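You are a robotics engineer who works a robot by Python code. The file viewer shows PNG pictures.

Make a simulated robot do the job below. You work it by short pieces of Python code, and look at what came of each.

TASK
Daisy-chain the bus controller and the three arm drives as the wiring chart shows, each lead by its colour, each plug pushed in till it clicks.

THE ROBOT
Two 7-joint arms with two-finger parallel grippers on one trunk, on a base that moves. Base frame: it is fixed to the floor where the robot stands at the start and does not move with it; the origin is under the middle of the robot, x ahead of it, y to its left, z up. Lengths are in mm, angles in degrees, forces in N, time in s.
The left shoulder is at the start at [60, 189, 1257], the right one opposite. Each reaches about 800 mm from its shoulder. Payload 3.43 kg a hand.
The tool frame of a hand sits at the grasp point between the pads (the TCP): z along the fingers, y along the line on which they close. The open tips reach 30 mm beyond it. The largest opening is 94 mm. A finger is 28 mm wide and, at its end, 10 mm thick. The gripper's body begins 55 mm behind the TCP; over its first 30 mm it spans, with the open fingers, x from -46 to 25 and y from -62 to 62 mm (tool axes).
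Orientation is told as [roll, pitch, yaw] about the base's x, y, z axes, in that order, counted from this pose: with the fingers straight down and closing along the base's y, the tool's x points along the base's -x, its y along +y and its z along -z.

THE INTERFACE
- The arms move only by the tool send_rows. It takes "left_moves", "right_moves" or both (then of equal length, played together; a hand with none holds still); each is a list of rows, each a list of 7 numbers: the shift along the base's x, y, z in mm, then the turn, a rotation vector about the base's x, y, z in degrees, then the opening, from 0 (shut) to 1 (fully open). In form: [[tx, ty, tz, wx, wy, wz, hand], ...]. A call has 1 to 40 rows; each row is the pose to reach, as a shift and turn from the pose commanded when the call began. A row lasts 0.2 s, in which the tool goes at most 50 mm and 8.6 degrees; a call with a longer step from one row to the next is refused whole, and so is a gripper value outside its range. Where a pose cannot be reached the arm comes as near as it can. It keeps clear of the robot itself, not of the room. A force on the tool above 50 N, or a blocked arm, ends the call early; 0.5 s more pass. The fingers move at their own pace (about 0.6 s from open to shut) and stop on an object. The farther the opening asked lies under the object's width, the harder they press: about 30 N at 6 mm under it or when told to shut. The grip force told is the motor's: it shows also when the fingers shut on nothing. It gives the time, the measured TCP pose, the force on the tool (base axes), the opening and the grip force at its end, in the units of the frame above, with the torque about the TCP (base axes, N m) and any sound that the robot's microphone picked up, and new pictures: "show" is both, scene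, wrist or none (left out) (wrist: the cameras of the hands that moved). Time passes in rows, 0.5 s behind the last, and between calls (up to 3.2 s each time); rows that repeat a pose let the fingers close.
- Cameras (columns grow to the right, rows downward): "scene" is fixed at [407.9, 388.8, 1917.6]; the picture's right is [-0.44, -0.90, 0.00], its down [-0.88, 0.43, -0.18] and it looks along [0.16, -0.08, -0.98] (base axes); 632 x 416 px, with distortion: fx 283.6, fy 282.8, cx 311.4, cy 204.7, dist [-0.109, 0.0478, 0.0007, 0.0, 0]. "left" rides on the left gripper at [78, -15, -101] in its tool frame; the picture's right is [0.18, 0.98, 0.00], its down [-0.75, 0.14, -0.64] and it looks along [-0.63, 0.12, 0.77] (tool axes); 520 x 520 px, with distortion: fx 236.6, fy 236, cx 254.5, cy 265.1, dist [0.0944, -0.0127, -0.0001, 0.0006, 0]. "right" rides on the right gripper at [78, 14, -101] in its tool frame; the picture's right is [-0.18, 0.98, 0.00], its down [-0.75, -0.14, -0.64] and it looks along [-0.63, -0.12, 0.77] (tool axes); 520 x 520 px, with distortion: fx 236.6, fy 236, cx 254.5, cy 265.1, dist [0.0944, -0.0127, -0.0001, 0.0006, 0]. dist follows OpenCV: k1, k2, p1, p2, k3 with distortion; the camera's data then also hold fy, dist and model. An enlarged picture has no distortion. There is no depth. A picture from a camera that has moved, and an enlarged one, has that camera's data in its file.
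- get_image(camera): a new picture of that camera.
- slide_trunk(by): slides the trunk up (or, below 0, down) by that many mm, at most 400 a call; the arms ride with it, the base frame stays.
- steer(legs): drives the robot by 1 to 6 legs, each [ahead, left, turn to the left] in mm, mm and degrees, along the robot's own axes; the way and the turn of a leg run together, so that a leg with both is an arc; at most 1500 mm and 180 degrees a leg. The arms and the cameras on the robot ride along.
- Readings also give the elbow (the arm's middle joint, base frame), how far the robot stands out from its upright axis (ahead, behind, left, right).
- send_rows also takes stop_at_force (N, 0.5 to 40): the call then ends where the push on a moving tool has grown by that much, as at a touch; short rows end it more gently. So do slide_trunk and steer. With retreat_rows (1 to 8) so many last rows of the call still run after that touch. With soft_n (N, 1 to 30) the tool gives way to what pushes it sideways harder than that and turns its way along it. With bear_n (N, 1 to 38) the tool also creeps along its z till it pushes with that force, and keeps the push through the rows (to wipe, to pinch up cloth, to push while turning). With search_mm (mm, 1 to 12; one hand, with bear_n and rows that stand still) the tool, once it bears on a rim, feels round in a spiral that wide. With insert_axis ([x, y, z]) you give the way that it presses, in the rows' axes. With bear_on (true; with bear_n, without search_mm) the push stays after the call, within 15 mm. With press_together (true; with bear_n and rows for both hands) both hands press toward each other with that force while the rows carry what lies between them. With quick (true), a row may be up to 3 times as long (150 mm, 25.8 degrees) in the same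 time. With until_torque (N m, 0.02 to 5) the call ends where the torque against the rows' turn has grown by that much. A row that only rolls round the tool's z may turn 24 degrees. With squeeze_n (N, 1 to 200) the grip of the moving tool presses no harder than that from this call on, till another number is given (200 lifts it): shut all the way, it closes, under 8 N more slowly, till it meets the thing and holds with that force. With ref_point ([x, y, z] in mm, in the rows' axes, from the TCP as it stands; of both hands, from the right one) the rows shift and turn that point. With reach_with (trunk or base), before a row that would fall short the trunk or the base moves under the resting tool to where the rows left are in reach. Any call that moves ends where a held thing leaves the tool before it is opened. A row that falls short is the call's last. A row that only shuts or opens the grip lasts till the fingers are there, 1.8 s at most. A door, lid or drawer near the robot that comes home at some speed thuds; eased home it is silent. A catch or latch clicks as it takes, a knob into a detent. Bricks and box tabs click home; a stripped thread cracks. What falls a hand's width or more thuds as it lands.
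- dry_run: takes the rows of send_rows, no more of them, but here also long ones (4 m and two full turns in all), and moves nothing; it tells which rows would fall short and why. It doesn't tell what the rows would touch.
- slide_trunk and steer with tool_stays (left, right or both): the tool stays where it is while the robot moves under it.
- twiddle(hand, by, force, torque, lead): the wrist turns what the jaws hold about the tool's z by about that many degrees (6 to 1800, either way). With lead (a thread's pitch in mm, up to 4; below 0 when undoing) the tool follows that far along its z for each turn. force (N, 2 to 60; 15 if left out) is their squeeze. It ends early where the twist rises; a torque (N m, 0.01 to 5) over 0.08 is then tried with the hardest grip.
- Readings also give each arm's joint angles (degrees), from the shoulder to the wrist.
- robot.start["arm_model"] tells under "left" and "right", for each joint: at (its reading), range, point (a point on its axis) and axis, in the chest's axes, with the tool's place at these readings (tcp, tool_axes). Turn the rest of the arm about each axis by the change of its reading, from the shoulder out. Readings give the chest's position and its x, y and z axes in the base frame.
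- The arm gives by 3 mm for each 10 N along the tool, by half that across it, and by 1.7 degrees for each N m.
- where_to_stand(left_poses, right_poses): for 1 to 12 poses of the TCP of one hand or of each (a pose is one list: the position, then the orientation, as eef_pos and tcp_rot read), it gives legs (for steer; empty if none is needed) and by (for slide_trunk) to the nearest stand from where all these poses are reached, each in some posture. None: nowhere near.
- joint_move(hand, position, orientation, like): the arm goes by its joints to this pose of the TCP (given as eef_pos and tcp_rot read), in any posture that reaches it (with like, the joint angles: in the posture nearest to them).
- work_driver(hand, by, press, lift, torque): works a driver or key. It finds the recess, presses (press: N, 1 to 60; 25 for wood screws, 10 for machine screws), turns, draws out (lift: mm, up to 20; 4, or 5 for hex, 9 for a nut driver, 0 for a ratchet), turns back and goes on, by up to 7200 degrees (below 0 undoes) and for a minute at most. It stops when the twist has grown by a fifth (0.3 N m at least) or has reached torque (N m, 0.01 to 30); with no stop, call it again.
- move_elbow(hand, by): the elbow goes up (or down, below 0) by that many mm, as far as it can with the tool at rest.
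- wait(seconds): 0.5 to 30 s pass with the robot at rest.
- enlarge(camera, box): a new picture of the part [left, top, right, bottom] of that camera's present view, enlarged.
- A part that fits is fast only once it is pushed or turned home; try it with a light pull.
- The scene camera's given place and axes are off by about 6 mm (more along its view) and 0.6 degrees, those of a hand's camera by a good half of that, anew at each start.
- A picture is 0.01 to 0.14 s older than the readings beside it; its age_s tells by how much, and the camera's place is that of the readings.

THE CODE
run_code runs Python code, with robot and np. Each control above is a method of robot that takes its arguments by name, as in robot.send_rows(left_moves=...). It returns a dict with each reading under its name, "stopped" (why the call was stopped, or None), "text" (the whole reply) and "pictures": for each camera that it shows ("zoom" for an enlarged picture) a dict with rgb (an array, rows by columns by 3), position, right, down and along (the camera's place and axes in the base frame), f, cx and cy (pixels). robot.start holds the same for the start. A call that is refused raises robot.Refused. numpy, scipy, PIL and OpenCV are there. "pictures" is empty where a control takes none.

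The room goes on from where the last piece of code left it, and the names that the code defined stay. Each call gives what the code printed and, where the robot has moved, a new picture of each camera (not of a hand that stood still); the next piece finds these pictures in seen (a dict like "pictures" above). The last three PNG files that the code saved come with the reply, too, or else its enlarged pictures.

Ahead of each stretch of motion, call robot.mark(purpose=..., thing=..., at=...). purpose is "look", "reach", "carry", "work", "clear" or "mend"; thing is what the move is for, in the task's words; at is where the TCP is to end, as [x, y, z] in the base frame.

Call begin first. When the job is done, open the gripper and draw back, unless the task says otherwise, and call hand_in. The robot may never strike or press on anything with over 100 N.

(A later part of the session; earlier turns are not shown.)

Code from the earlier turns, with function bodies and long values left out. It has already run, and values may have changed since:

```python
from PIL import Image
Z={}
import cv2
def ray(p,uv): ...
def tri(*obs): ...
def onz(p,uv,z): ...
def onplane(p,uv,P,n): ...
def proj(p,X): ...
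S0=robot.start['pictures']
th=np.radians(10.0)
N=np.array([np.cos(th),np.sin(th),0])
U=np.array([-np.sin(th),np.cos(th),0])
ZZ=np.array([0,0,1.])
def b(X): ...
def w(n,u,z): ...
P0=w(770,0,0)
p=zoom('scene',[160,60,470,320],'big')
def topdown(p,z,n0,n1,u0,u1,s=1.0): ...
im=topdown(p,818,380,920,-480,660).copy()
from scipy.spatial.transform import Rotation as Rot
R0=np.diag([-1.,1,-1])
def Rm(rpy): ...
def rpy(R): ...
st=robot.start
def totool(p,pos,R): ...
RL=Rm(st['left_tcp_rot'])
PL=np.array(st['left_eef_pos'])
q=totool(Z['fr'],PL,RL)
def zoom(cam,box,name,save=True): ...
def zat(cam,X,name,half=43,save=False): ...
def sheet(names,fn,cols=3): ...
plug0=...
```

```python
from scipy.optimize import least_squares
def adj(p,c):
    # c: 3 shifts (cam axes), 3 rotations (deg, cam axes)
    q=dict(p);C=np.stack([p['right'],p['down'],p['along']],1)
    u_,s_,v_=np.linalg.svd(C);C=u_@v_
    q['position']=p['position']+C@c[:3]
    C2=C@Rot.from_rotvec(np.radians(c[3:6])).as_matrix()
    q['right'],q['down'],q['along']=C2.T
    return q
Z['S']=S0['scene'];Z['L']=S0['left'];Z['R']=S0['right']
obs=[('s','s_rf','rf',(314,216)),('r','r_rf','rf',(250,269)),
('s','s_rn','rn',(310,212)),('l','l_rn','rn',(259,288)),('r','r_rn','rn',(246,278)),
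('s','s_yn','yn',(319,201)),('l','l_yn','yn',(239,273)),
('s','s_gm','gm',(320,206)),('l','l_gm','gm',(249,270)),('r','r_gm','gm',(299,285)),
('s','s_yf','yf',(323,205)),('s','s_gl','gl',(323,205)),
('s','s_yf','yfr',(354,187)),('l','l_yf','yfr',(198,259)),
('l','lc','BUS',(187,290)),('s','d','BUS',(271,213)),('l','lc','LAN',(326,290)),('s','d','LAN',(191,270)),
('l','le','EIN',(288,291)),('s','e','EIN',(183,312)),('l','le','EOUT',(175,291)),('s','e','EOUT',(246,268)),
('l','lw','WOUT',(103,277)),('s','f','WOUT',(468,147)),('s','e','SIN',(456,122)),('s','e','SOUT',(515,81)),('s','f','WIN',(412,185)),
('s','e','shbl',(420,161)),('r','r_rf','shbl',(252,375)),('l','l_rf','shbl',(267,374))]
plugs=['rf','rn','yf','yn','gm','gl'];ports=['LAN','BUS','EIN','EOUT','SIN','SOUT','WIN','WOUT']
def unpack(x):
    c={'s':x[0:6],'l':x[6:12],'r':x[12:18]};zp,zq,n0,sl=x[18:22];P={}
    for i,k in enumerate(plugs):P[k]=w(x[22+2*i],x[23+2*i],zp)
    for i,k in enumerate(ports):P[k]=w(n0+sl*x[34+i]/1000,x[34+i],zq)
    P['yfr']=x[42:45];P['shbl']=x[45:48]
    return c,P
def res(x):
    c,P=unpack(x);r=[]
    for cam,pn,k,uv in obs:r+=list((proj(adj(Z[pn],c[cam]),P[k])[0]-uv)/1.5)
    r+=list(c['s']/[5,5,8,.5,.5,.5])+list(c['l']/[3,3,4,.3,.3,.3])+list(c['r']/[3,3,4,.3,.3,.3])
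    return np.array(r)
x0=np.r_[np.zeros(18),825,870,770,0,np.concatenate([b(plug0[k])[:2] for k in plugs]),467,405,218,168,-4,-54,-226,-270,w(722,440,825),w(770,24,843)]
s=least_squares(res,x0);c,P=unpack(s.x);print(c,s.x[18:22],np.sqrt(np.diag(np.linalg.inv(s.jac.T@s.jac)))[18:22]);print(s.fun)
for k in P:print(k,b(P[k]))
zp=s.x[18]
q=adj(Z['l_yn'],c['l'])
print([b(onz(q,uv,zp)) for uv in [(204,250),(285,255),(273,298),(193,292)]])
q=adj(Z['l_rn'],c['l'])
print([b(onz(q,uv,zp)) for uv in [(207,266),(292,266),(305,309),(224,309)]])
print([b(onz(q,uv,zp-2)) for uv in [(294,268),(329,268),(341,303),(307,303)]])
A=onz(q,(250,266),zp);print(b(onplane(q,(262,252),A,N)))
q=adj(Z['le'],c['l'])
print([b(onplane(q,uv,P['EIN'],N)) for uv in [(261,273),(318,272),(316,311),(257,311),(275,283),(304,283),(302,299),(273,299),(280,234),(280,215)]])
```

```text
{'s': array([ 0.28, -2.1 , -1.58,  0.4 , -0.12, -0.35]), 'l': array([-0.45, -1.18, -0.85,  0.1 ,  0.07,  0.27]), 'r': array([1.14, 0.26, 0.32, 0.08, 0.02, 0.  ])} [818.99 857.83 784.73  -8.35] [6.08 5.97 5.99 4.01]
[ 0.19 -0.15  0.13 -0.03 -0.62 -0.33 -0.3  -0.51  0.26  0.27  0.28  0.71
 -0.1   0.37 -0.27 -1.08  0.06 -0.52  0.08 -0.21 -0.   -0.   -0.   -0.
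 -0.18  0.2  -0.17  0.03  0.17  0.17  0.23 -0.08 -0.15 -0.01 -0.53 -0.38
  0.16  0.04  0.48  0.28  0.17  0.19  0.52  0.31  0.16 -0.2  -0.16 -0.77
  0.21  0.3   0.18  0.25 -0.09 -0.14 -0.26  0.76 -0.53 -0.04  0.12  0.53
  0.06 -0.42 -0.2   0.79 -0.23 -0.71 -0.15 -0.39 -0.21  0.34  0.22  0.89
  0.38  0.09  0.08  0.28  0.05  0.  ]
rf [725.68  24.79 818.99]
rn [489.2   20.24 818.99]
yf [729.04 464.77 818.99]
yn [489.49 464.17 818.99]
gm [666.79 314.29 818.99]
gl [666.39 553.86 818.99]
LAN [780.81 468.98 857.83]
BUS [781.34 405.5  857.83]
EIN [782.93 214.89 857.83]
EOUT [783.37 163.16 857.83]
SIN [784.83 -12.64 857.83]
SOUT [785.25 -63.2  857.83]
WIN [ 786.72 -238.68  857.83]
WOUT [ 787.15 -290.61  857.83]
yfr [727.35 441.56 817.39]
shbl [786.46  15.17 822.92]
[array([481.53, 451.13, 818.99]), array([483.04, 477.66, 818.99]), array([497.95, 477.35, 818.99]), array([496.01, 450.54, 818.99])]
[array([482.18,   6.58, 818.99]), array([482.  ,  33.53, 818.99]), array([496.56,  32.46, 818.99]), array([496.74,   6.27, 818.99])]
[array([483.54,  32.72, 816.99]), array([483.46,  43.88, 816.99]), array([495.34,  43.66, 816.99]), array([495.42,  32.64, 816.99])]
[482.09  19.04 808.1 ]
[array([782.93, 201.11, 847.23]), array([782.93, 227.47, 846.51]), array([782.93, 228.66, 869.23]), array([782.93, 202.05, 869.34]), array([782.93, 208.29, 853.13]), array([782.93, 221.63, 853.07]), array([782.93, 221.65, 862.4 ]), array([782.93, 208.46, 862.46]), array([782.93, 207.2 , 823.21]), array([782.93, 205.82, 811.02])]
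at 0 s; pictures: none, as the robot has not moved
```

```python
c0=c;P0s=P
q=totool(S0['left'],PL,RL); q['position']=q['position']+[0,4.5,0]
for uv in [(71,307),(412,340),(12,378),(452,418),(25,291),(418,330),(437,358)]: print(onz(q,uv,-55), onplane(q,uv,[25,0,0],np.array([1.,0,0])))
zoom('scene',[415,170,535,260],'g1',False);zoom('scene',[305,255,410,330],'g2',False);zoom('scene',[330,220,632,416],'g3',False)
sheet(['g1','g2','g3'],'a.png')
print('base front',tri((S0['right'],(235,43)),(S0['scene'],(380,256))))
def Rg(head,alpha,roll=0):
    # nose heading (deg, base), forward tilt alpha, roll about nose axis
    return Rot.from_euler('z',head,degrees=True).as_matrix()@Rot.from_euler('x',roll,degrees=True).as_matrix()@Rot.from_euler('y',-alpha,degrees=True).as_matrix()@R0
print(Rg(0,20))
off=np.array([-2,0,30.])
def pose(X,head,alpha=20,roll=0):
    R=Rg(head,alpha,roll);return list(np.array(X)-R@off)+list(rpy(R))
Lp=[pose(P['yf'],100),pose(P['yn'],100),pose(P['gl'],10),pose(P['SOUT'],10),pose(P['EIN'],10),pose(P['EOUT'],10),pose(P['BUS'],10),pose(P['rn'],100)]
Rp=[pose(P['rf'],100),pose(P['gm'],10),pose(P['SIN'],10),pose(P['WIN'],10)]
print(robot.where_to_stand(left_poses=Lp,right_poses=Rp)['text'])
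print(robot.where_to_stand(left_poses=Lp[:-2],right_poses=Rp+Lp[-2:])['text'])
```

```text
[ 14.82 -52.08 -55.  ] [ 25.   -45.43 -62.46]
[ 17.64  52.68 -55.  ] [ 25.    44.89 -60.65]
[-31.12 -82.54 -55.  ] [ 25.   -45.66 -78.78]
[-36.56 105.89 -55.  ] [ 25.    42.97 -79.84]
[ 19.92 -61.11 -55.  ] [ 25.   -56.71 -59.05]
[ 22.99  51.25 -55.  ] [ 25.    48.97 -56.69]
[  9.62  66.7  -55.  ] [ 25.    49.17 -65.41]
base front (array([212.36, -42.8 , -57.13]), [14.45, 14.45])
[[-0.94  0.    0.34]
 [ 0.    1.    0.  ]
 [-0.34  0.   -0.94]]
legs: None
by: None
legs: None
by: None
at 0 s; pictures: scene, a.png
```

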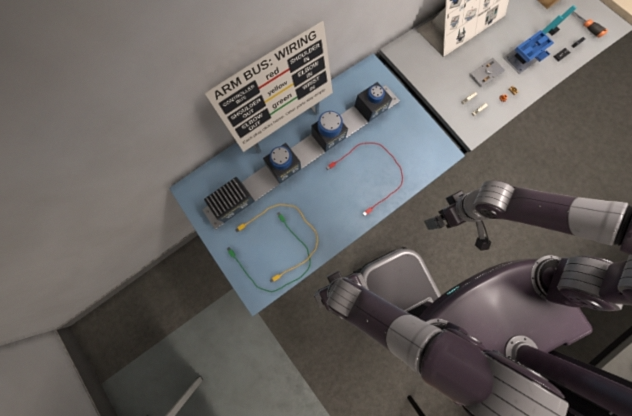

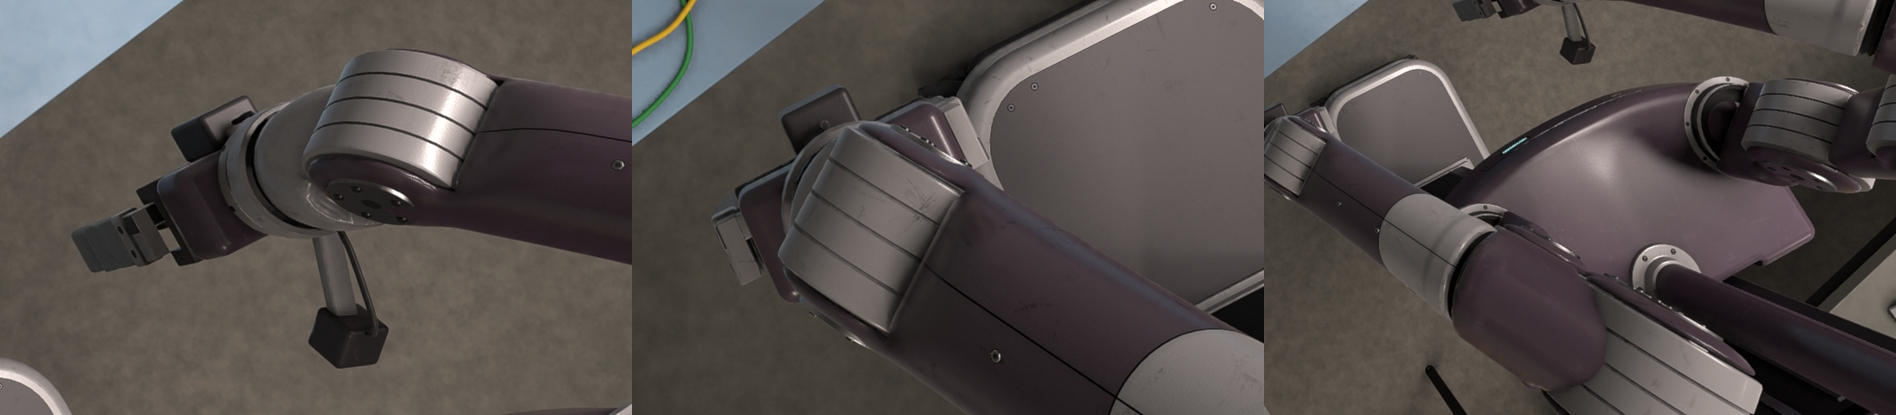

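```python
AM=robot.start['arm_model']
def fk(h,q,allp=False):
    m=AM[h];R=np.eye(3);t=np.zeros(3);pts=[]
    for i in range(7):
        p=np.array(m['point'][i]);a=np.array(m['axis'][i]);a=a/np.linalg.norm(a)
        pts.append(R@p+t)
        Ri=cv2.Rodrigues(a*np.radians(q[i]-m['at'][i]))[0]
        t=t+R@(p-Ri@p);R=R@Ri
    Rt=R@np.array(m['tool_axes']).T;pt=R@np.array(m['tcp'])+t
    return (pt,Rt,pts) if allp else (pt,Rt)
def ik(h,p,R,q0=None):
    m=AM[h];lo,hi=np.array(m['range']).T
    if q0 is None:q0=np.array(m['at'])
    q0=np.clip(q0,lo+3.1,hi-3.1)
    def f(q):
        a,B=fk(h,q);return np.r_[a-p,200*cv2.Rodrigues(B@R.T)[0][:,0],0.01*(q-q0)]
    s=least_squares(f,q0,bounds=(lo+3,hi-3),max_nfev=40);return s.x,np.linalg.norm(s.fun[:6])
def test(h,ps,n,u,head,dz,names):
    Rb=Rot.from_euler('z',head,degrees=True).as_matrix();cb=w(n,u,1257.3+dz)
    for nm,pp in zip(names,ps):
        q,e=ik(h,Rb.T@(np.array(pp[:3])-cb),Rb.T@Rm(pp[3:]));print(h,nm,q.round(0),round(e,1))
Ln=['yf','yn','gl','SOUT','EIN','EOUT','BUS','rn'];Rn=['rf','gm','SIN','WIN','BUS','rn']
for n,u,dz in [(200,150,0),(200,150,-100)]:
    print(n,u,dz);test('left',Lp,n,u,10,dz,Ln);test('right',Rp+Lp[-2:],n,u,10,dz,Rn)
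for k,pp in zip(Ln,Lp): print(k,robot.where_to_stand(left_poses=[pp])['text'])
```

```text
200 150 0
left yf [  5.  82.   1.  70. 139. -31. -60.] 0.0
left yn [ 11.  47.  52.  96.  49. -26.  33.] 0.0
left gl [ 34.  74.   4.  93. -54. -14.  21.] 0.0
left SOUT [ -42.  107.  -12.   21.  161.  -46. -127.] 23.7
left EIN [ -16.   77.   -5.   84.  133.   -7. -118.] 0.1
left EOUT [-22.  63.  30.  54. -27.  16.  46.] 0.0
left BUS [  9.  60.  28.  66.  27.   7. -36.] 0.0
left rn [-61.  87. -12.  84. 161. -40. -13.] 10.5
right rf [   2.   81.    2.   71. -141.  -33.   53.] 0.0
right gm [-47.  75.  21.  52. -39.  23.  83.] 0.0
right SIN [ -4.  64.  20.  73. -18.   4.  22.] 0.0
right WIN [  24.   80.   -4.   73. -147.  -15.  126.] 0.0
right BUS [-45. 107. -12.  20. -18.  44.  55.] 43.9
right rn [  6.  47.  51.  97. -58. -24. -40.] 0.0
200 150 -100
left yf [  5.  65.   3.  81. 143. -35. -64.] 0.0
left yn [ 11.  30.  43. 116.  59. -23.  22.] 0.0
left gl [ 34.  29.  62.  62.  46.  15. -77.] 0.0
left SOUT [ -43.   94.  -12.   29.  161.  -54. -128.] 11.3
left EIN [-16.  49.  21.  77. -20.  15.  34.] 0.0
left EOUT [ -22.   62.   -2.   86.  155.  -17. -135.] 0.0
left BUS [  9.  45.  26.  78.  14.  12. -22.] 0.0
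left rn [-61.  70. -12.  96. 161. -44. -13.] 14.3
right rf [   2.   64.    4.   83. -145.  -36.   58.] 0.0
right gm [-47.  58.  21.  66. -35.  26.  78.] 0.0
right SIN [-4. 49. 16. 84. -7. 10. 10.] 0.0
right WIN [  24.   63.   -2.   82. -156.  -20.  135.] 0.0
right BUS [-45.  95. -12.  26. -17.  52.  53.] 28.1
right rn [  5.  32.  39. 119. -68. -21. -29.] 0.0
yf legs: [[225.0, 150.0, 0.0]]
by: 0.0
yn legs: []
by: -100.0
gl legs: [[150.0, 150.0, 0.0]]
by: 0.0
SOUT legs: [[225.0, -75.0, 0.0]]
by: 0.0
EIN legs: [[150.0, 0.0, 0.0]]
by: -100.0
EOUT legs: [[150.0, 0.0, 0.0]]
by: -100.0
BUS legs: [[225.0, 75.0, 0.0]]
by: 0.0
rn legs: [[0.0, 0.0, -15.0]]
by: 0.0
at 0 s; pictures: scene
```

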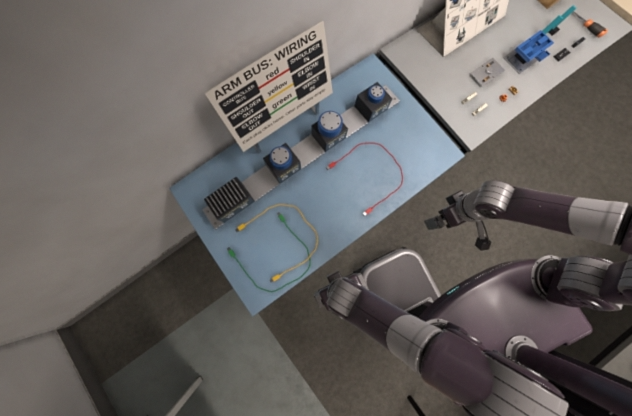

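```python
def aik(h,p,R,j3=15.):
    # analytic, positive-j6 branch; p,R in chest axes
    sh=np.array([59,188.5 if h=='left' else -189.5,0]);W=p-205*R[:,2]-sh
    az=np.arctan2(W[1],W[0]);r=np.hypot(W[0],W[1]);D=np.linalg.norm(W)
    a=np.radians(j3+12.3);L1=np.sqrt(159**2+162.6**2+2*159*162.6*np.cos(a));L2=272.6
    cw=(L2**2+D**2-L1**2)/(2*L2*D)
    if cw>1:return None
    fa=np.arctan2(r,-W[2])-np.arccos(cw)-np.radians(7.3)  # forearm axis from straight down
    Ra=Rot.from_euler('z',az).as_matrix()@Rot.from_euler('y',-fa).as_matrix()
    M=Ra.T@R@R0
    e=Rot.from_matrix(M).as_euler('ZYZ',degrees=True)
    return np.degrees(az),D,e[0],e[1],e[2]
print(aik('left',np.array(AM['left']['tcp']),R0))
al=15
def back(k,d): return P[k]-d*N
jobs=[('right','rf',P['rf'],100),('right','SIN',back('SIN',14),10),('right','SINp',back('SIN',50),10),('left','yf',P['yf'],100),('left','SOUT',back('SOUT',14),10),('right','yn',P['yn'],100),('right','EIN',back('EIN',14),10),('right','gm',P['gm'],10),('right','WIN',back('WIN',14),10),('left','gl',P['gl'],10),('left','EOUT',back('EOUT',14),10),('left','rn',P['rn'],100),('left','BUS',back('BUS',14),10),('left','BUSp',back('BUS',50),10)]
JP=[(h,k,np.array(pose(X,hd,al)[:3]),Rg(hd,al)) for h,k,X,hd in jobs]
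def score(x,pr=False):
    n,u,head,dz=x;Rb=Rot.from_euler('z',head,degrees=True).as_matrix();cb=w(n,u,1257.3+dz);m=[]
    for h,k,p,R in JP:
        a=aik(h,Rb.T@(p-cb),Rb.T@R)
        if pr:print(h,k,None if a is None else np.round(a))
        m.append(-50 if a is None else min((585-a[1])/4,(a[3]-4),55-a[3],(172-abs(a[4]))))
    return min(m)
from scipy.optimize import differential_evolution
o=differential_evolution(lambda x:-score(x),[(150,270),(50,250),(-5,25),(-200,0)],maxiter=25,popsize=10,seed=1,polish=False)
print(o.x,score(o.x,True))
```

```text
(np.float64(34.71319187028951), np.float64(322.10602291792065), np.float64(3.1805546814635168e-15), np.float64(40.63468894750859), np.float64(-34.71319187028951))
right rf [  8. 401. -30.  30. 106.]
right SIN [ 12. 390.  12.  19. -25.]
right SINp [ 13. 356.  17.  15. -32.]
left yf [ 15. 440. -26.  34.  93.]
left SOUT [-43. 515. -14.  44.  48.]
right yn [ 70. 539.  -6.  42.  21.]
right EIN [ 38. 498.  15.  41. -52.]
right gm [ 54. 507.  19.  42. -71.]
right WIN [-22. 399. -13.  21.  30.]
left gl [ 42. 412.  28.  23. -70.]
left EOUT [-17. 409. -10.  22.  23.]
left rn [-63. 355. -13.  36. 161.]
left BUS [ 17. 419.  12.  24. -30.]
left BUSp [ 18. 385.  16.  20. -36.]
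[ 262.62   72.56   13.17 -197.4 ] 10.892648262646112
at 0 s; pictures: none, as the robot has not moved
```

```python
print(score([240,85,12,-150],True))
for z in [1150,1050,950]: print([onz(Z['g3'],uv,z) for uv in [(255,135),(330,97),(390,85)]])
for z in [100,200,300]: print(onz(S0['right'],(240,40),z))
print(b(onz(adj(Z['l_rn'],c0['l']),(250,78),807)))
print(b(onz(S0['scene'],(410,398),0)),b(onz(S0['left'],(323,106),0)),b(onz(S0['right'],(186,150),0)))
```

```text
right rf [  7. 429. -32.  29. 109.]
right SIN [ 11. 413.  12.  16. -23.]
right SINp [ 12. 378.  19.  11. -32.]
left yf [ 14. 459. -28.  32.  97.]
left SOUT [-41. 537. -14.  44.  48.]
right yn [ 68. 540.  -8.  38.  26.]
right EIN [ 36. 512.  15.  38. -49.]
right gm [ 52. 516.  20.  38. -69.]
right WIN [-21. 427. -15.  19.  32.]
left gl [ 40. 422.  34.  18. -73.]
left EOUT [-17. 430. -12.  19.  26.]
left rn [-60. 379. -15.  33. 162.]
left BUS [ 16. 433.  13.  20. -29.]
left BUSp [ 17. 399.  20.  15. -37.]
6.66901381785973
[array([ 164.53,   76.47, 1150.  ]), array([ 162.43,  -39.95, 1150.  ]), array([ 140.21, -121.33, 1150.  ])]
[array([ 132.82,   35.79, 1050.  ]), array([ 130.45,  -95.81, 1050.  ]), array([ 105.33, -187.79, 1050.  ])]
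[array([101.12,  -4.9 , 950.  ]), array([  98.47, -151.66,  950.  ]), array([  70.46, -254.25,  950.  ])]
[227.57 -21.27 100.  ]
[231.5  -17.54 200.  ]
[235.43 -13.82 300.  ]
[428.16  35.12 807.  ]
[-636.06  337.42    0.  ] [441.31 597.98   0.  ] [ 465.77 -458.07    0.  ]
at 0 s; pictures: none, as the robot has not moved
```

```python
LOG=[]
def upd(r,quiet=False):
    global st
    st=r;LOG.append({k:v for k,v in r.items() if k!='pictures'})
    if not quiet: print(r['text'])
    return r
robot.mark(purpose='reach',thing='red lead, plug for SHOULDER IN',at=[float(x) for x in pose(P['rf'],100,15)[:3]])
upd(robot.steer(legs=[[233,103,12.1]]))
```

```text
clock: 2.3
left_eef_pos: [454.3, 546.3, 1162.5]
left_tcp_rot: [-0.2, 0.2, 11.8]
left_wrist_force: [0.1, 0.3, -0.8]
left_torque: [0.01, -0.01, -0.02]
left_gripper_width: 93.9
left_finger_force: 0.0
left_joint angles: [34.9, 4.6, 15.4, 119.3, 0.0, 40.7, -34.9]
left_elbow: [314.7, 397.3, 1550.5]
right_eef_pos: [566.9, 209.0, 1176.5]
right_tcp_rot: [-0.2, 0.2, 11.7]
right_wrist_force: [0.1, 0.6, -0.1]
right_torque: [0.0, -0.02, -0.01]
right_gripper_width: 94.0
right_finger_force: 0.0
right_joint angles: [-34.2, 12.1, 11.8, 109.5, 0.0, 46.7, 34.2]
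right_elbow: [411.2, 48.0, 1546.6]
trunk travel left (down, up): [-829.0, 161.0]
robot x, y, heading: [223.8, 126.6, 11.8]
stands out: [406.0, 260.0, 426.0, 278.0]
chest position: [227.2, 129.7, 1257.4]
chest axes: [[0.9791, 0.2034, -0.0022], [-0.2034, 0.9791, -0.0017], [0.0018, 0.0021, 1.0]]
at 2 s; pictures: scene, right, left
```

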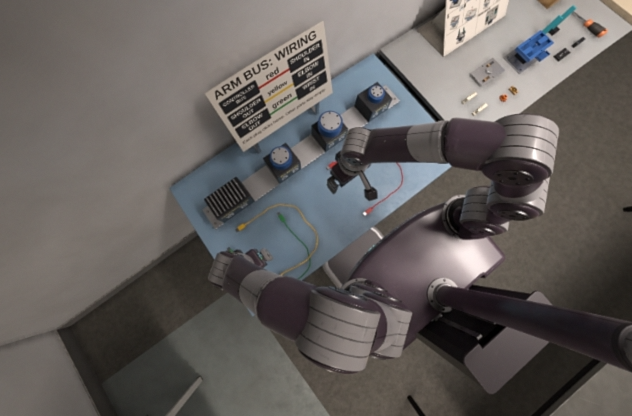

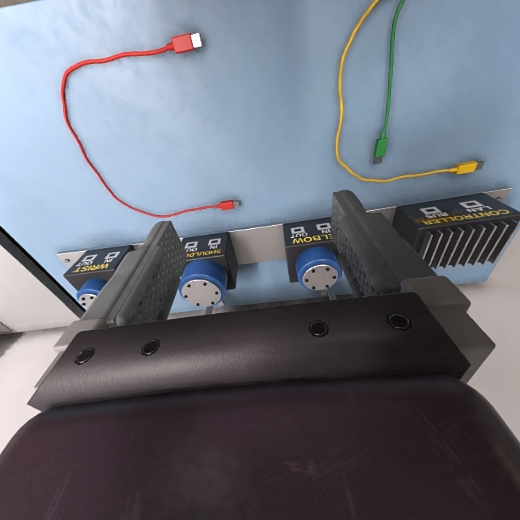

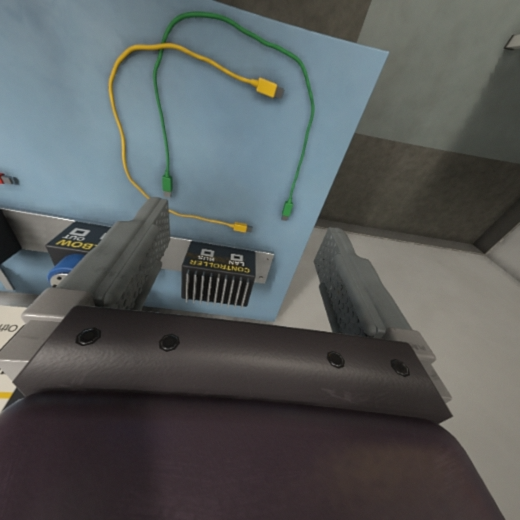

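```python
VIEWS=[];cnt=[0]
def snap(cam,keys,half=43,PP=None):
    PP=PP or P;out=[];cnt[0]+=1
    full=robot.get_image(camera=cam)['pictures'][cam];H,W=full['rgb'].shape[:2]
    for k in keys:
        u,v=proj(full,PP[k])[0];hx=half*W/H;hy=half
        u=np.clip(u,hx,W-hx);v=np.clip(v,hy,H-hy)
        nm=f'{cam[0]}{cnt[0]}_{k}';p=zoom(cam,[u-hx,v-hy,u+hx,v+hy],nm,False)
        if cam!='scene': p['tcp']=np.array(st[cam+'_eef_pos']);p['R']=Rm(st[cam+'_tcp_rot'])
        p['grp']=cnt[0];out.append(nm)
    print(out);return out
n1=snap('right',['rf','rn','gm','yf','WIN','SIN','EIN','BUS']);sheet(n1,'a.png',4)
n2=snap('left',['yf','yn','gm','gl','BUS','EOUT']);sheet(n2,'b.png')
```

```text
['r1_rf', 'r1_rn', 'r1_gm', 'r1_yf', 'r1_WIN', 'r1_SIN', 'r1_EIN', 'r1_BUS']
['l2_yf', 'l2_yn', 'l2_gm', 'l2_gl', 'l2_BUS', 'l2_EOUT']
at 2 s; pictures: b.png
```

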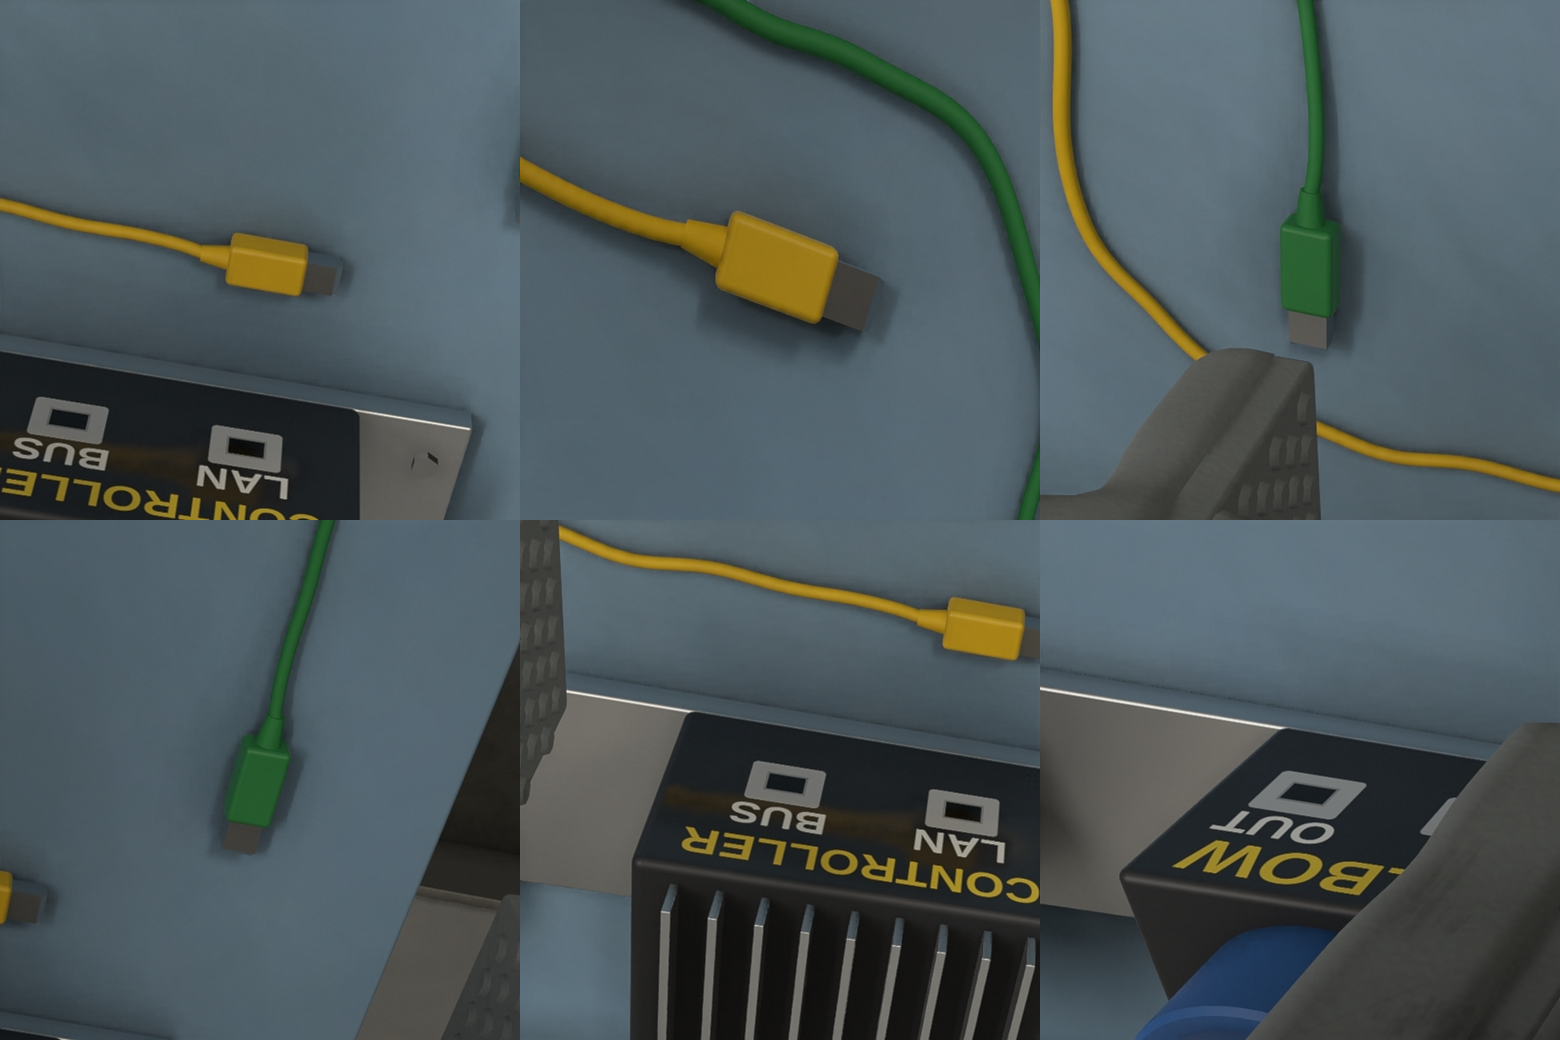

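View /workdir/runs/start0/a.png

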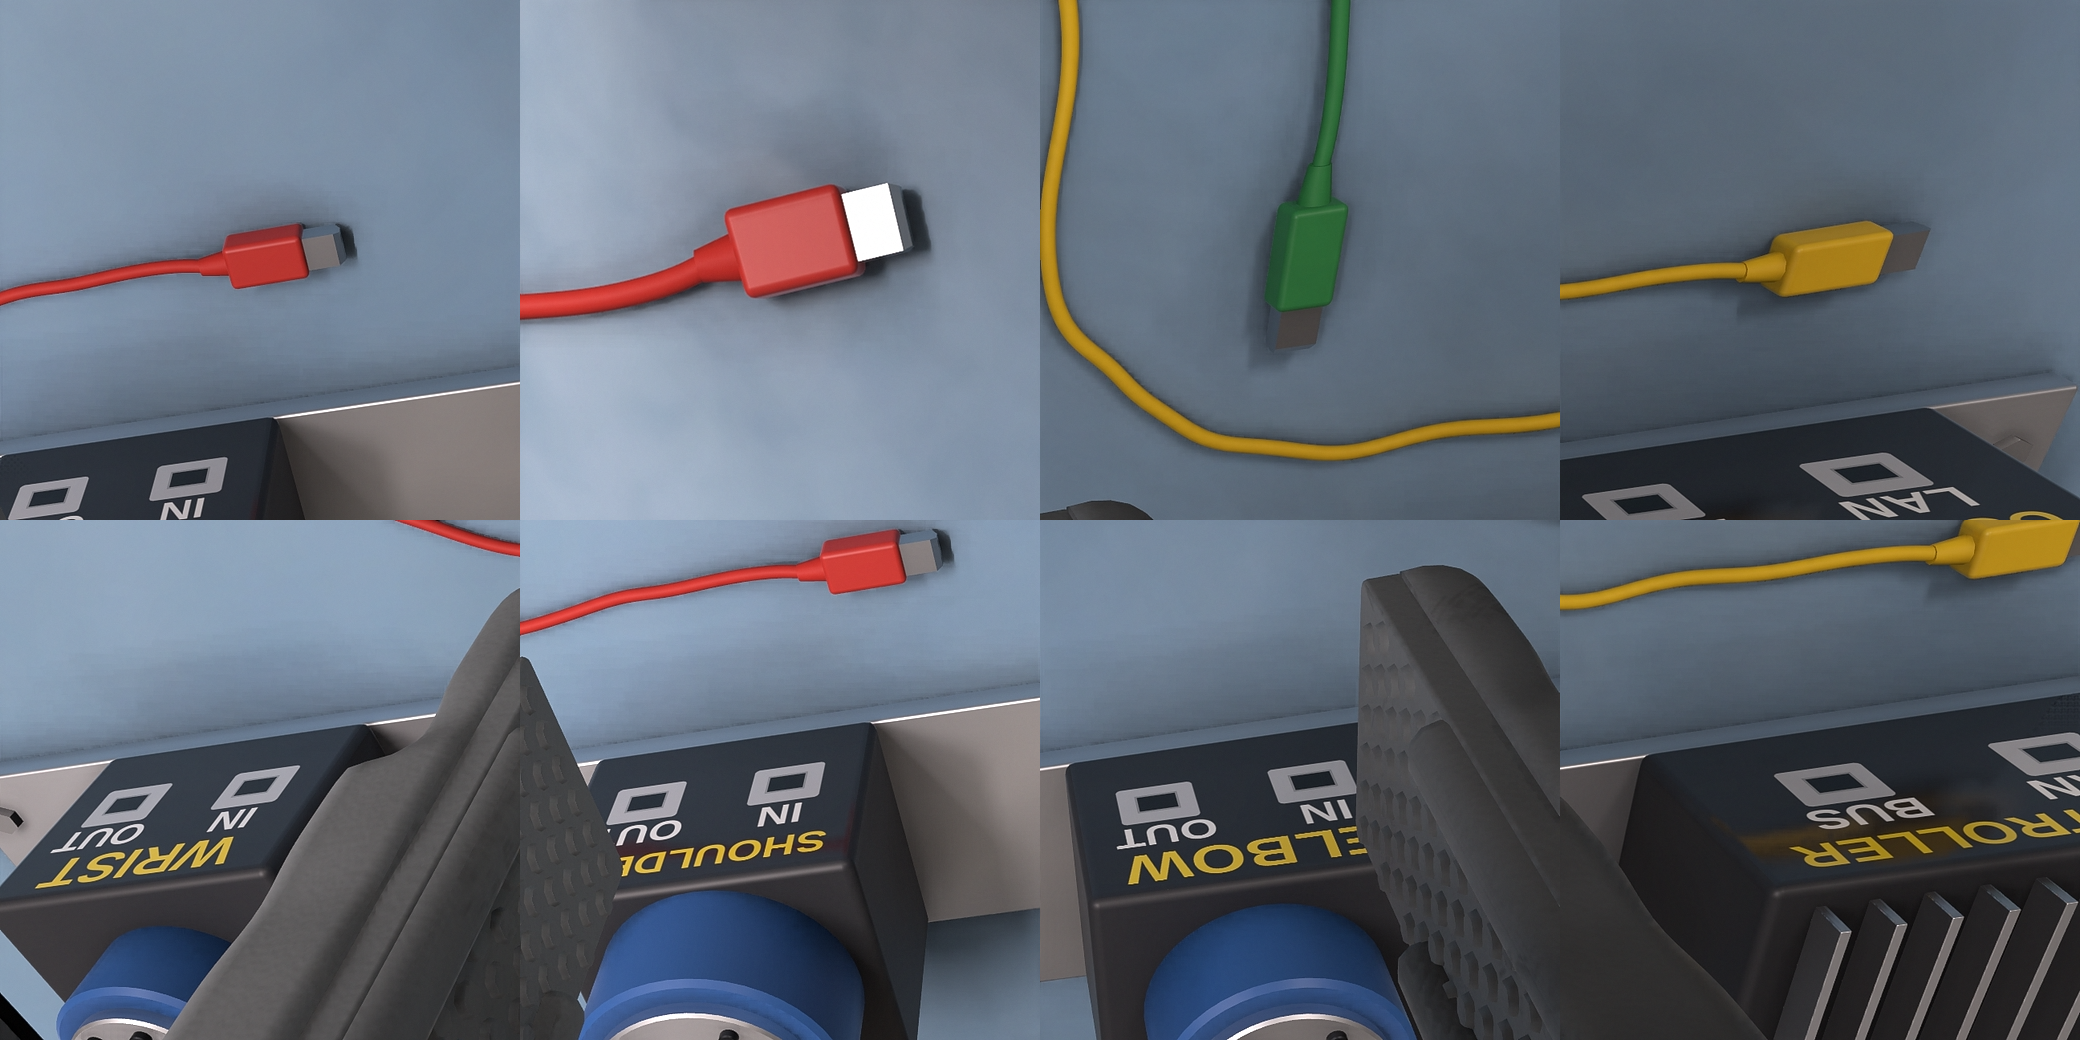

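```python
from scipy import ndimage as ndi
from scipy.spatial import ConvexHull
def cmask(rgb,col):
    a=cv2.GaussianBlur(rgb.astype(np.float32),(0,0),0.8);r,g,bb=a[...,0],a[...,1],a[...,2]
    f={'r':r-g,'y':(r+g)/2-bb,'g':g-(r+bb)/2}[col]
    return f
def colour_edges(p,col,seed):
    f=cmask(p['rgb'],col);u,v=np.clip(np.round(seed).astype(int),8,[f.shape[1]-9,f.shape[0]-9])
    fg=np.percentile(f[max(v-25,0):v+25,max(u-25,0):u+25],85);bg={'r':-15,'y':-20,'g':2}[col]
    m=(f>bg+0.42*(fg-bg)).astype(np.uint8)
    m2=cv2.resize(f,None,fx=2,fy=2,interpolation=cv2.INTER_LINEAR)>bg+0.42*(fg-bg)
    cs,_=cv2.findContours(m2.astype(np.uint8),cv2.RETR_EXTERNAL,cv2.CHAIN_APPROX_NONE)
    pts=np.concatenate([c_[:,0] for c_ in cs if len(c_)>40]).astype(float)
    pts=(pts+0.5)/2-0.5
    ok=(pts[:,0]>2)&(pts[:,1]>2)&(pts[:,0]<f.shape[1]-3)&(pts[:,1]<f.shape[0]-3)
    return pts[ok],m
SG=np.array([[i,j,k] for i in(-1,1) for j in(-1,1) for k in(-1,1)],float)
def sdpoly(pts,q):
    h=q[cv2.convexHull(q.astype(np.float32),returnPoints=False)[:,0]];a=h;e=np.roll(h,-1,0)-h
    d=pts[:,None]-a[None];t=np.clip((d*e).sum(2)/(e*e).sum(1),0,1)
    dist=np.linalg.norm(d-t[...,None]*e,axis=2).min(1)
    cr=e[None,:,0]*d[...,1]-e[None,:,1]*d[...,0]
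    ins=(cr>=0).all(1)|(cr<=0).all(1)
    return np.where(ins,-dist,dist)
DIM=np.array([28,16,12.]);RR=1.6;NOSE=np.array([12,12,8.])
def body_sd(p,pts,C,R,dim=None):
    dim=DIM if dim is None else dim
    q=proj(p,C+(SG*(dim/2-RR))@R.T);d=C-p['position']
    return sdpoly(pts,q)-RR*p['f']/(d@p['along'])*(np.linalg.norm(d)/(d@p['along']))**0.5
def nose_pts(C,R): return C+(SG*NOSE/2+[DIM[0]/2+NOSE[0]/2,0,0])@R.T
def tail_pts(C,R):
    a=np.linspace(0,2*np.pi,12,endpoint=False)
    return C+np.r_[np.c_[np.full(12,-DIM[0]/2),4.2*np.cos(a),4.2*np.sin(a)],np.c_[np.full(12,-DIM[0]/2-10),3*np.cos(a),3*np.sin(a)]]@R.T
def select(p,pts,C,R,tol):
    s=p['f']/((C-p['position'])@p['along'])
    ok=(abs(body_sd(p,pts,C,R))<tol*s)&(sdpoly(pts,proj(p,nose_pts(C,R)))>0.8*s)&(sdpoly(pts,proj(p,tail_pts(C,R)))>0.8*s)
    q=pts[ok];return q[np.linspace(0,len(q)-1,min(len(q),50)).astype(int)]
def body_centre(p,col,seed):
    pts,m=colour_edges(p,col,seed);d=cv2.distanceTransform(m,cv2.DIST_L2,5)
    yy,xx=np.mgrid[:d.shape[0],:d.shape[1]];d[np.hypot(xx-seed[0],yy-seed[1])>110]=0
    ys,xs=np.nonzero(d>0.6*d.max());return np.array([xs.mean(),ys.mean()])
def find_port(p,X,nrm=None,maxd=20):
    nrm=N if nrm is None else nrm
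    g=cv2.GaussianBlur(p['rgb'].astype(np.float32).min(2),(0,0),0.7);uv=proj(p,X)[0]
    s=p['f']/((X-p['position'])@p['along']);r=int(18*s);u,v=uv.astype(int)
    win=g[max(v-r,0):v+r,max(u-r,0):u+r]
    if win.size==0:return None
    best=None
    for thr in np.linspace(np.percentile(win,10),np.percentile(win,97),8)[[3,4,2,5]]:
        cs,hi=cv2.findContours((cv2.resize(g,None,fx=2,fy=2)>thr).astype(np.uint8),cv2.RETR_CCOMP,cv2.CHAIN_APPROX_NONE)
        for c_,h_ in zip(cs,hi[0]):
            if h_[3]>=0 or h_[2]<0 or len(c_)<60:continue
            q=(c_[:,0]+0.5)/2-0.5
            d=p['along']+((q[:,0]-p['cx'])/p['f'])[:,None]*p['right']+((q[:,1]-p['cy'])/p['f'])[:,None]*p['down']
            Y=p['position']+d*(((X-p['position'])@nrm)/(d@nrm))[:,None];uu=np.cross(ZZ,nrm)
            y2=np.c_[(Y-X)@uu,(Y-X)[:,2]].astype(np.float32);sz=np.ptp(y2,axis=0);M=cv2.moments(y2)
            if M['m00']<1:continue
            ce=np.array([M['m10'],M['m01']])/M['m00']
            if 22<sz[0]<31 and 18<sz[1]<28 and M['m00']>0.8*sz[0]*sz[1] and np.linalg.norm(ce)<maxd: return proj(p,X+ce[0]*uu+ce[1]*ZZ)[0],sz
    return None
for nm in ['lc','le','lw']+['l_'+k for k in plugs]: Z[nm]['grp']=-1
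for nm in ['r_'+k for k in plugs]: Z[nm]['grp']=-2
for nm in ['d','e','f']+['s_'+k for k in plugs]: Z[nm]['grp']=0
CAM={k:v.copy() for k,v in c0.items()}
PO=[] # port observations
def addport(cam,nm,keys):
    for k in keys:
        r=find_port(adj(Z[nm],CAM[cam]),P[k]);print(nm,k,r)
        if r is not None:PO.append((cam,nm,k,r[0]))
addport('l','lc',['BUS','LAN']);addport('l','le',['EIN','EOUT']);addport('l','lw',['WOUT'])
addport('l','l2_BUS',['BUS','LAN']);addport('l','l2_EOUT',['EOUT'])
addport('r','r1_WIN',['WIN','WOUT']);addport('r','r1_SIN',['SIN','SOUT']);addport('r','r1_EIN',['EIN','EOUT']);addport('r','r1_BUS',['BUS']);addport('r','r1_yf',['LAN'])
PO+=[(a,b_,k,np.array(uv,float)) for a,b_,k,uv in obs if a=='s' and k in ports]
BO=[]
for nm in ['s_'+k for k in plugs]+['l_rn','l_yn','l_gm','r_rf','r_rn','r_gm']+n1[:4]+n2[:4]:
    k=nm.split('_')[1];p=adj(Z[nm],CAM[nm[0]]);sd=proj(p,P[k]-[0,0,6])[0];ce=body_centre(p,k[0],sd)
    BO.append(dict(cam=nm[0],nm=nm,k=k,ce=ce,pts=colour_edges(p,k[0],ce)[0]));print(nm,sd,ce)
```

```text
lc BUS (array([186.77, 290.26]), array([26.11, 21.98], dtype=float32))
lc LAN (array([325.88, 290.14]), array([26.29, 22.27], dtype=float32))
le EIN (array([287.83, 291.21]), array([26.06, 22.24], dtype=float32))
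le EOUT (array([175.26, 291.51]), array([25.94, 21.65], dtype=float32))
lw WOUT (array([103.35, 277.31]), array([25.59, 21.96], dtype=float32))
l2_BUS BUS (array([265.4 , 263.75]), array([25.94, 22.28], dtype=float32))
l2_BUS LAN (array([442.51, 292.14]), array([26.02, 22.29], dtype=float32))
l2_EOUT EOUT (array([268.05, 274.29]), array([25.59, 22.12], dtype=float32))
r1_WIN WIN (array([255.49, 266.76]), array([25.49, 22.24], dtype=float32))
r1_WIN WOUT (array([126.84, 284.71]), array([25.2 , 21.89], dtype=float32))
r1_SIN SIN (array([266.05, 262.96]), array([25.68, 22.17], dtype=float32))
r1_SIN SOUT (array([126.47, 282.43]), array([25.47, 22.04], dtype=float32))
r1_EIN EIN (array([271.62, 261.05]), array([25.9 , 22.17], dtype=float32))
r1_EIN EOUT (array([116.71, 282.68]), array([25.79, 22.11], dtype=float32))
r1_BUS BUS (array([273.09, 263.88]), array([26.24, 22.28], dtype=float32))
r1_yf LAN (array([304.75, 473.98]), array([26.27, 22.19], dtype=float32))
s_rf [313.67 218.55] [314.61 214.91]
s_rn [307.33 212.96] [310.17 210.63]
s_yf [325.18 205.96] [324.27 204.86]
s_yn [320.54 201.44] [320.99 200.34]
s_gm [320.52 205.64] [320.36 206.95]
s_gl [325.51 205.14] [326.72 204.64]
l_rn [267.07 279.34] [252.33 280.73]
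l_yn [234.08 265.7 ] [233.17 266.65]
l_gm [248.89 259.82] [249.63 260.63]
r_rf [246.62 259.71] [246.79 264.4 ]
r_rn [242.88 271.17] [241.99 273.72]
r_gm [287.18 276.2 ] [291.12 276.69]
r1_rf [255.51 250.29] [262.84 256.67]
r1_rn [260.6  238.29] [267.7  242.08]
r1_gm [250.06 253.26] [265.87 251.58]
r1_yf [250.34 255.14] [265.17 258.51]
l2_yf [259.3  258.86] [265.21 263.99]
l2_yn [250.14 261.03] [252.95 265.93]
l2_gm [261.44 261.68] [268.87 262.95]
l2_gl [254.15 256.36] [257.13 259.29]
at 2 s; pictures: none, as the robot has not moved
```

```python
PL_={k:np.r_[P[k]-[0,0,6],(10 if k[0]=='g' else 100),0] for k in plugs}  # centre, heading, pitch(nose down +)
def Rp_(v): return Rot.from_euler('ZY',v[3:5],degrees=True).as_matrix()
PORT=np.r_[784.7,-8.35,857.8,[b(P[k])[1] for k in ports]]
def portP(v): return {k:w(v[0]+v[1]*v[3+i]/1000,v[3+i],v[2]) for i,k in enumerate(ports)}
ZT=807.;GR={}
def BA(stage,tol=1.5,verbose=True):
    global PORT,DIM,ZT
    ks=sorted({o['k'] for o in BO});gs=sorted({Z[o['nm']]['grp'] for o in BO if o['cam']!='s'}|{Z[o[1]]['grp'] for o in PO if o[0]!='s'})
    x0=np.r_[CAM['s'],CAM['l'],CAM['r'],PORT,DIM,ZT,np.concatenate([PL_[k] for k in ks]),np.concatenate([GR.get(g,np.zeros(6)) for g in gs])]
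    def un(x):
        c={'s':x[:6],'l':x[6:12],'r':x[12:18]};i=33+5*len(ks)
        return c,x[18:29],x[29:32],x[32],{k:x[33+5*j:38+5*j] for j,k in enumerate(ks)},{g:x[i+6*j:i+6*j+6] for j,g in enumerate(gs)}
    if stage>0:
        for o in BO:
            v=PL_[o['k']];o['sel']=select(adj(Z[o['nm']],CAM[o['cam']]+GR.get(Z[o['nm']]['grp'],0)),o['pts'],v[:3],Rp_(v),tol)
    cache={}
    def f(x,parts=False):
        c,pv,dim,zt,pl,gr=un(x);PP=portP(pv);r=[]
        for j,(cam,nm,k,uv) in enumerate(PO):
            cc=c[cam]+gr.get(Z[nm]['grp'],0);key=('p',j,cc.tobytes(),PP[k].tobytes())
            if key not in cache:cache[key]=(proj(adj(Z[nm],cc),PP[k])[0]-uv)/1.0
            r.append(cache[key])
        for j,o in enumerate(BO):
            cc=c[o['cam']]+gr.get(Z[o['nm']]['grp'],0);v=pl[o['k']];key=('b',j,cc.tobytes(),v.tobytes(),dim.tobytes())
            if key not in cache:
                p=adj(Z[o['nm']],cc)
                cache[key]=(proj(p,v[:3])[0]-o['ce'])/4 if stage==0 else body_sd(p,o['sel'],v[:3],Rp_(v),dim)/2.5
            r.append(cache[key])
        if parts:return r
        r+=[c['s']/[5,5,8,.5,.5,.5],c['l']/[3,3,4,.3,.3,.3],c['r']/[3,3,4,.3,.3,.3],(dim-[28,16,12])/2]
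        for k,v in pl.items(): r.append([(v[2]-zt-dim[2]/2)/0.5,(v[3]-PL_[k][3])/20,v[4]/3])
        for g,v in gr.items(): r.append(v/[.3,.3,.3,.07,.07,.07])
        return np.concatenate(r)
    s=least_squares(f,x0,loss='soft_l1',max_nfev=25)
    c,PORT,DIM,ZT,pl,gr=un(s.x);CAM.update(c);PL_.update(pl);GR.update(gr);P.update(portP(PORT));P.update({k:v[:3] for k,v in pl.items()})
    if verbose:
        sg=np.sqrt(np.diag(np.linalg.pinv(s.jac.T@s.jac)))
        print('cam',c,'\nsig',sg[6:18]);print('port',PORT,sg[18:22],'dim',DIM,'ZT',ZT,sg[32])
        for k,v in pl.items():print(k,b(v[:3]),v[3:])
        print('rms',[round(float(np.sqrt(np.mean(a**2))),1) for a in f(s.x,True)]);print(gr)
BA(0,verbose=False);BA(1,2.0,False);BA(1,1.0)
zoom('right',[130,210,215,295],'f1',False);zoom('right',[300,180,385,265],'f2',False);zoom('left',[120,185,205,270],'f3',False);zoom('left',[290,210,375,295],'f4',False)
for nm,h in [('f1','right'),('f2','right'),('f3','left'),('f4','left')]: Z[nm]['tcp']=np.array(st[h+'_eef_pos']);Z[nm]['R']=Rm(st[h+'_tcp_rot'])
sheet(['f1','f2','f3','f4'],'fing.png',2)
```

```text
cam {'s': array([-1.86, -0.11, -7.59,  0.47, -0.04, -0.56]), 'l': array([ 2.27, -1.79, -0.91,  0.31, -0.04,  0.1 ]), 'r': array([-2.92,  0.18,  0.73,  0.19,  0.14, -0.15])} 
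sig [2.54 2.25 2.7  0.15 0.14 0.13 3.1  2.37 2.9  0.15 0.12 0.13]
port [ 788.23  -13.21  851.72  472.32  408.23  215.96  164.04  -14.21  -66.04
 -243.87 -295.99] [3.59 2.77 3.17 3.05] dim [27.14 15.86 11.82] ZT 802.8742183913378 3.244002841428201
gl [666.73 556.64 808.72] [11.77  0.32]
gm [667.08 316.36 808.87] [9.55 0.15]
rf [729.23  23.54 808.6 ] [101.35  -0.17]
rn [489.12  17.89 808.95] [101.45   0.24]
yf [730.32 468.4  808.74] [101.11  -0.66]
yn [488.29 466.51 808.83] [95.36  0.09]
rms [0.1, 0.2, 0.0, 0.2, 0.2, 0.2, 0.3, 0.5, 0.2, 0.3, 0.1, 0.2, 0.1, 0.2, 0.0, 0.1, 0.6, 0.5, 0.5, 0.6, 1.3, 0.2, 0.4, 0.8, 0.2, 0.2, 0.1, 0.1, 0.1, 0.2, 0.2, 0.1, 0.2, 0.1, 0.1, 0.3, 0.1, 0.4, 0.1, 0.2, 0.2, 0.2, 0.3, 0.2]
{-2: array([ 0.06, -0.05, -0.06,  0.02,  0.05, -0.02]), -1: array([-0.01, -0.05,  0.16,  0.04,  0.02,  0.02]), 1: array([-0.08,  0.05,  0.06, -0.01, -0.04,  0.02]), 2: array([ 0.03,  0.03, -0.16, -0.02, -0.02, -0.02])}
at 2 s; pictures: fing.png
```

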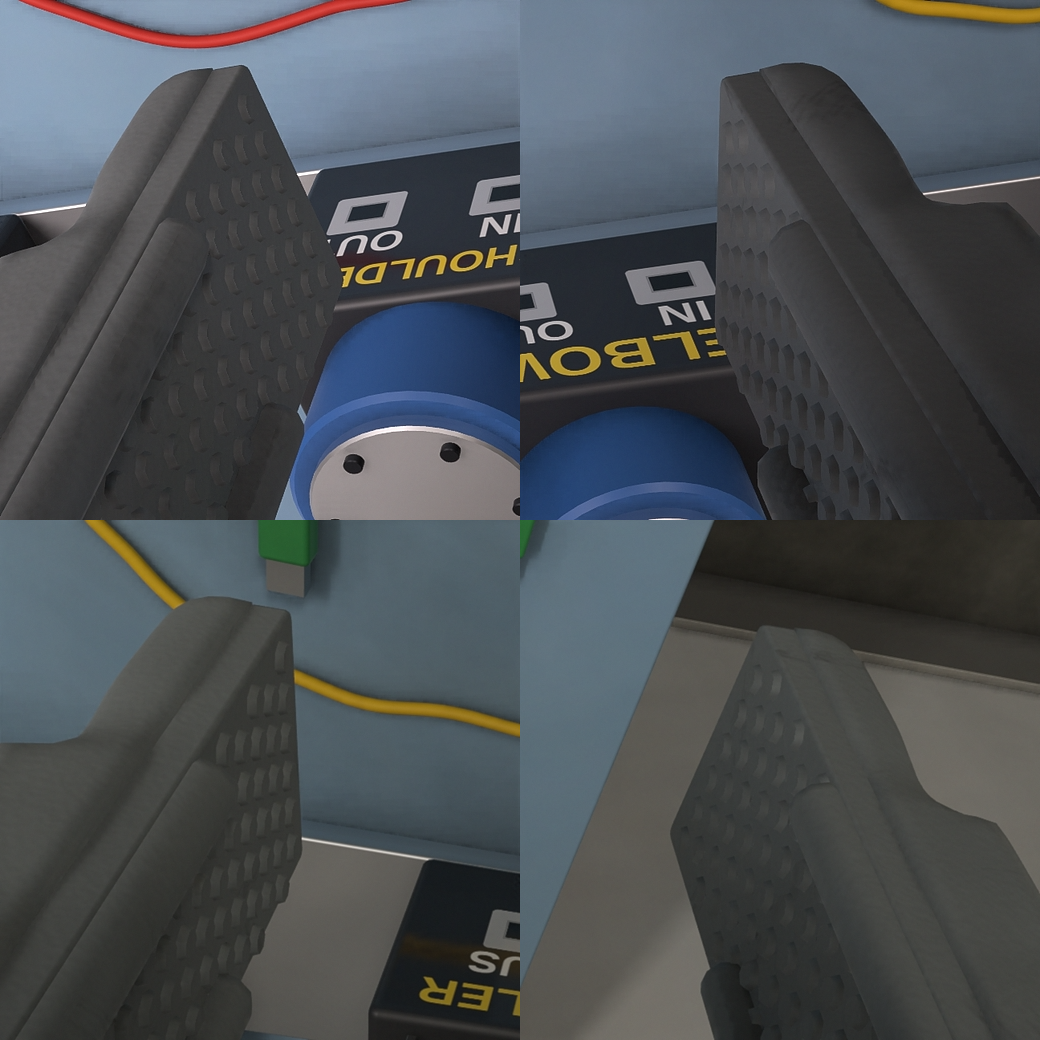

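```python
FO=[('r','f1',(1,-1),(246,64)),('r','f1',(-1,-1),(343,277)),('r','f2',(1,1),(202,77)),('r','f2',(-1,1),(196,335)),
('l','f3',(1,-1),(291,90)),('l','f3',(-1,-1),(302,337)),('l','f4',(1,1),(240,105)),('l','f4',(-1,1),(150,312))]
FT={nm:totool(Z[nm],Z[nm]['tcp'],Z[nm]['R']) for nm in ['f1','f2','f3','f4']}
print([FT[n]['position'] for n in FT])
def fres(c,g): return np.concatenate([(proj(adj(FT[nm],c[cam]),[sg[0]*g[0],sg[1]*g[1],g[2]])[0]-uv)/2 for cam,nm,sg,uv in FO])
def f(x):
    c={'l':x[:6],'r':x[6:12]}
    return np.r_[fres(c,x[12:]),x[:3]/4,x[6:9]/4,(x[3:6]-CAM['l'][3:])/.15,(x[9:12]-CAM['r'][3:])/.15,(x[12:]-[13.5,47,30])/[1,3,10]]
s=least_squares(f,np.r_[np.zeros(12),13.5,47,30]);print(s.x,s.fun)
print(adj(FT['f3'],s.x[:6])['position'],adj(FT['f1'],s.x[6:12])['position'])
```

```text
[array([  77.1 ,   14.21, -101.98]), array([  77.1 ,   14.21, -101.98]), array([  77.29,  -15.55, -102.28]), array([  77.29,  -15.55, -102.28])]
[ 4.91 -1.44 -0.01  0.32 -0.    0.03  1.13  1.62  0.98  0.19  0.13 -0.26
 13.75 47.69 26.13] [-0.39 -0.47  0.39  1.13  0.2   0.97 -0.17 -1.63 -0.02  0.59  0.08 -0.2
  0.51 -0.95 -0.57  0.53  1.23 -0.36 -0.    0.28  0.41  0.25  0.04  0.24
 -0.43 -0.01 -0.05 -0.73  0.25  0.23 -0.39]
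[  79.28  -10.92 -101.37] [  75.05   14.97 -102.27]
at 2 s; pictures: none, as the robot has not moved
```

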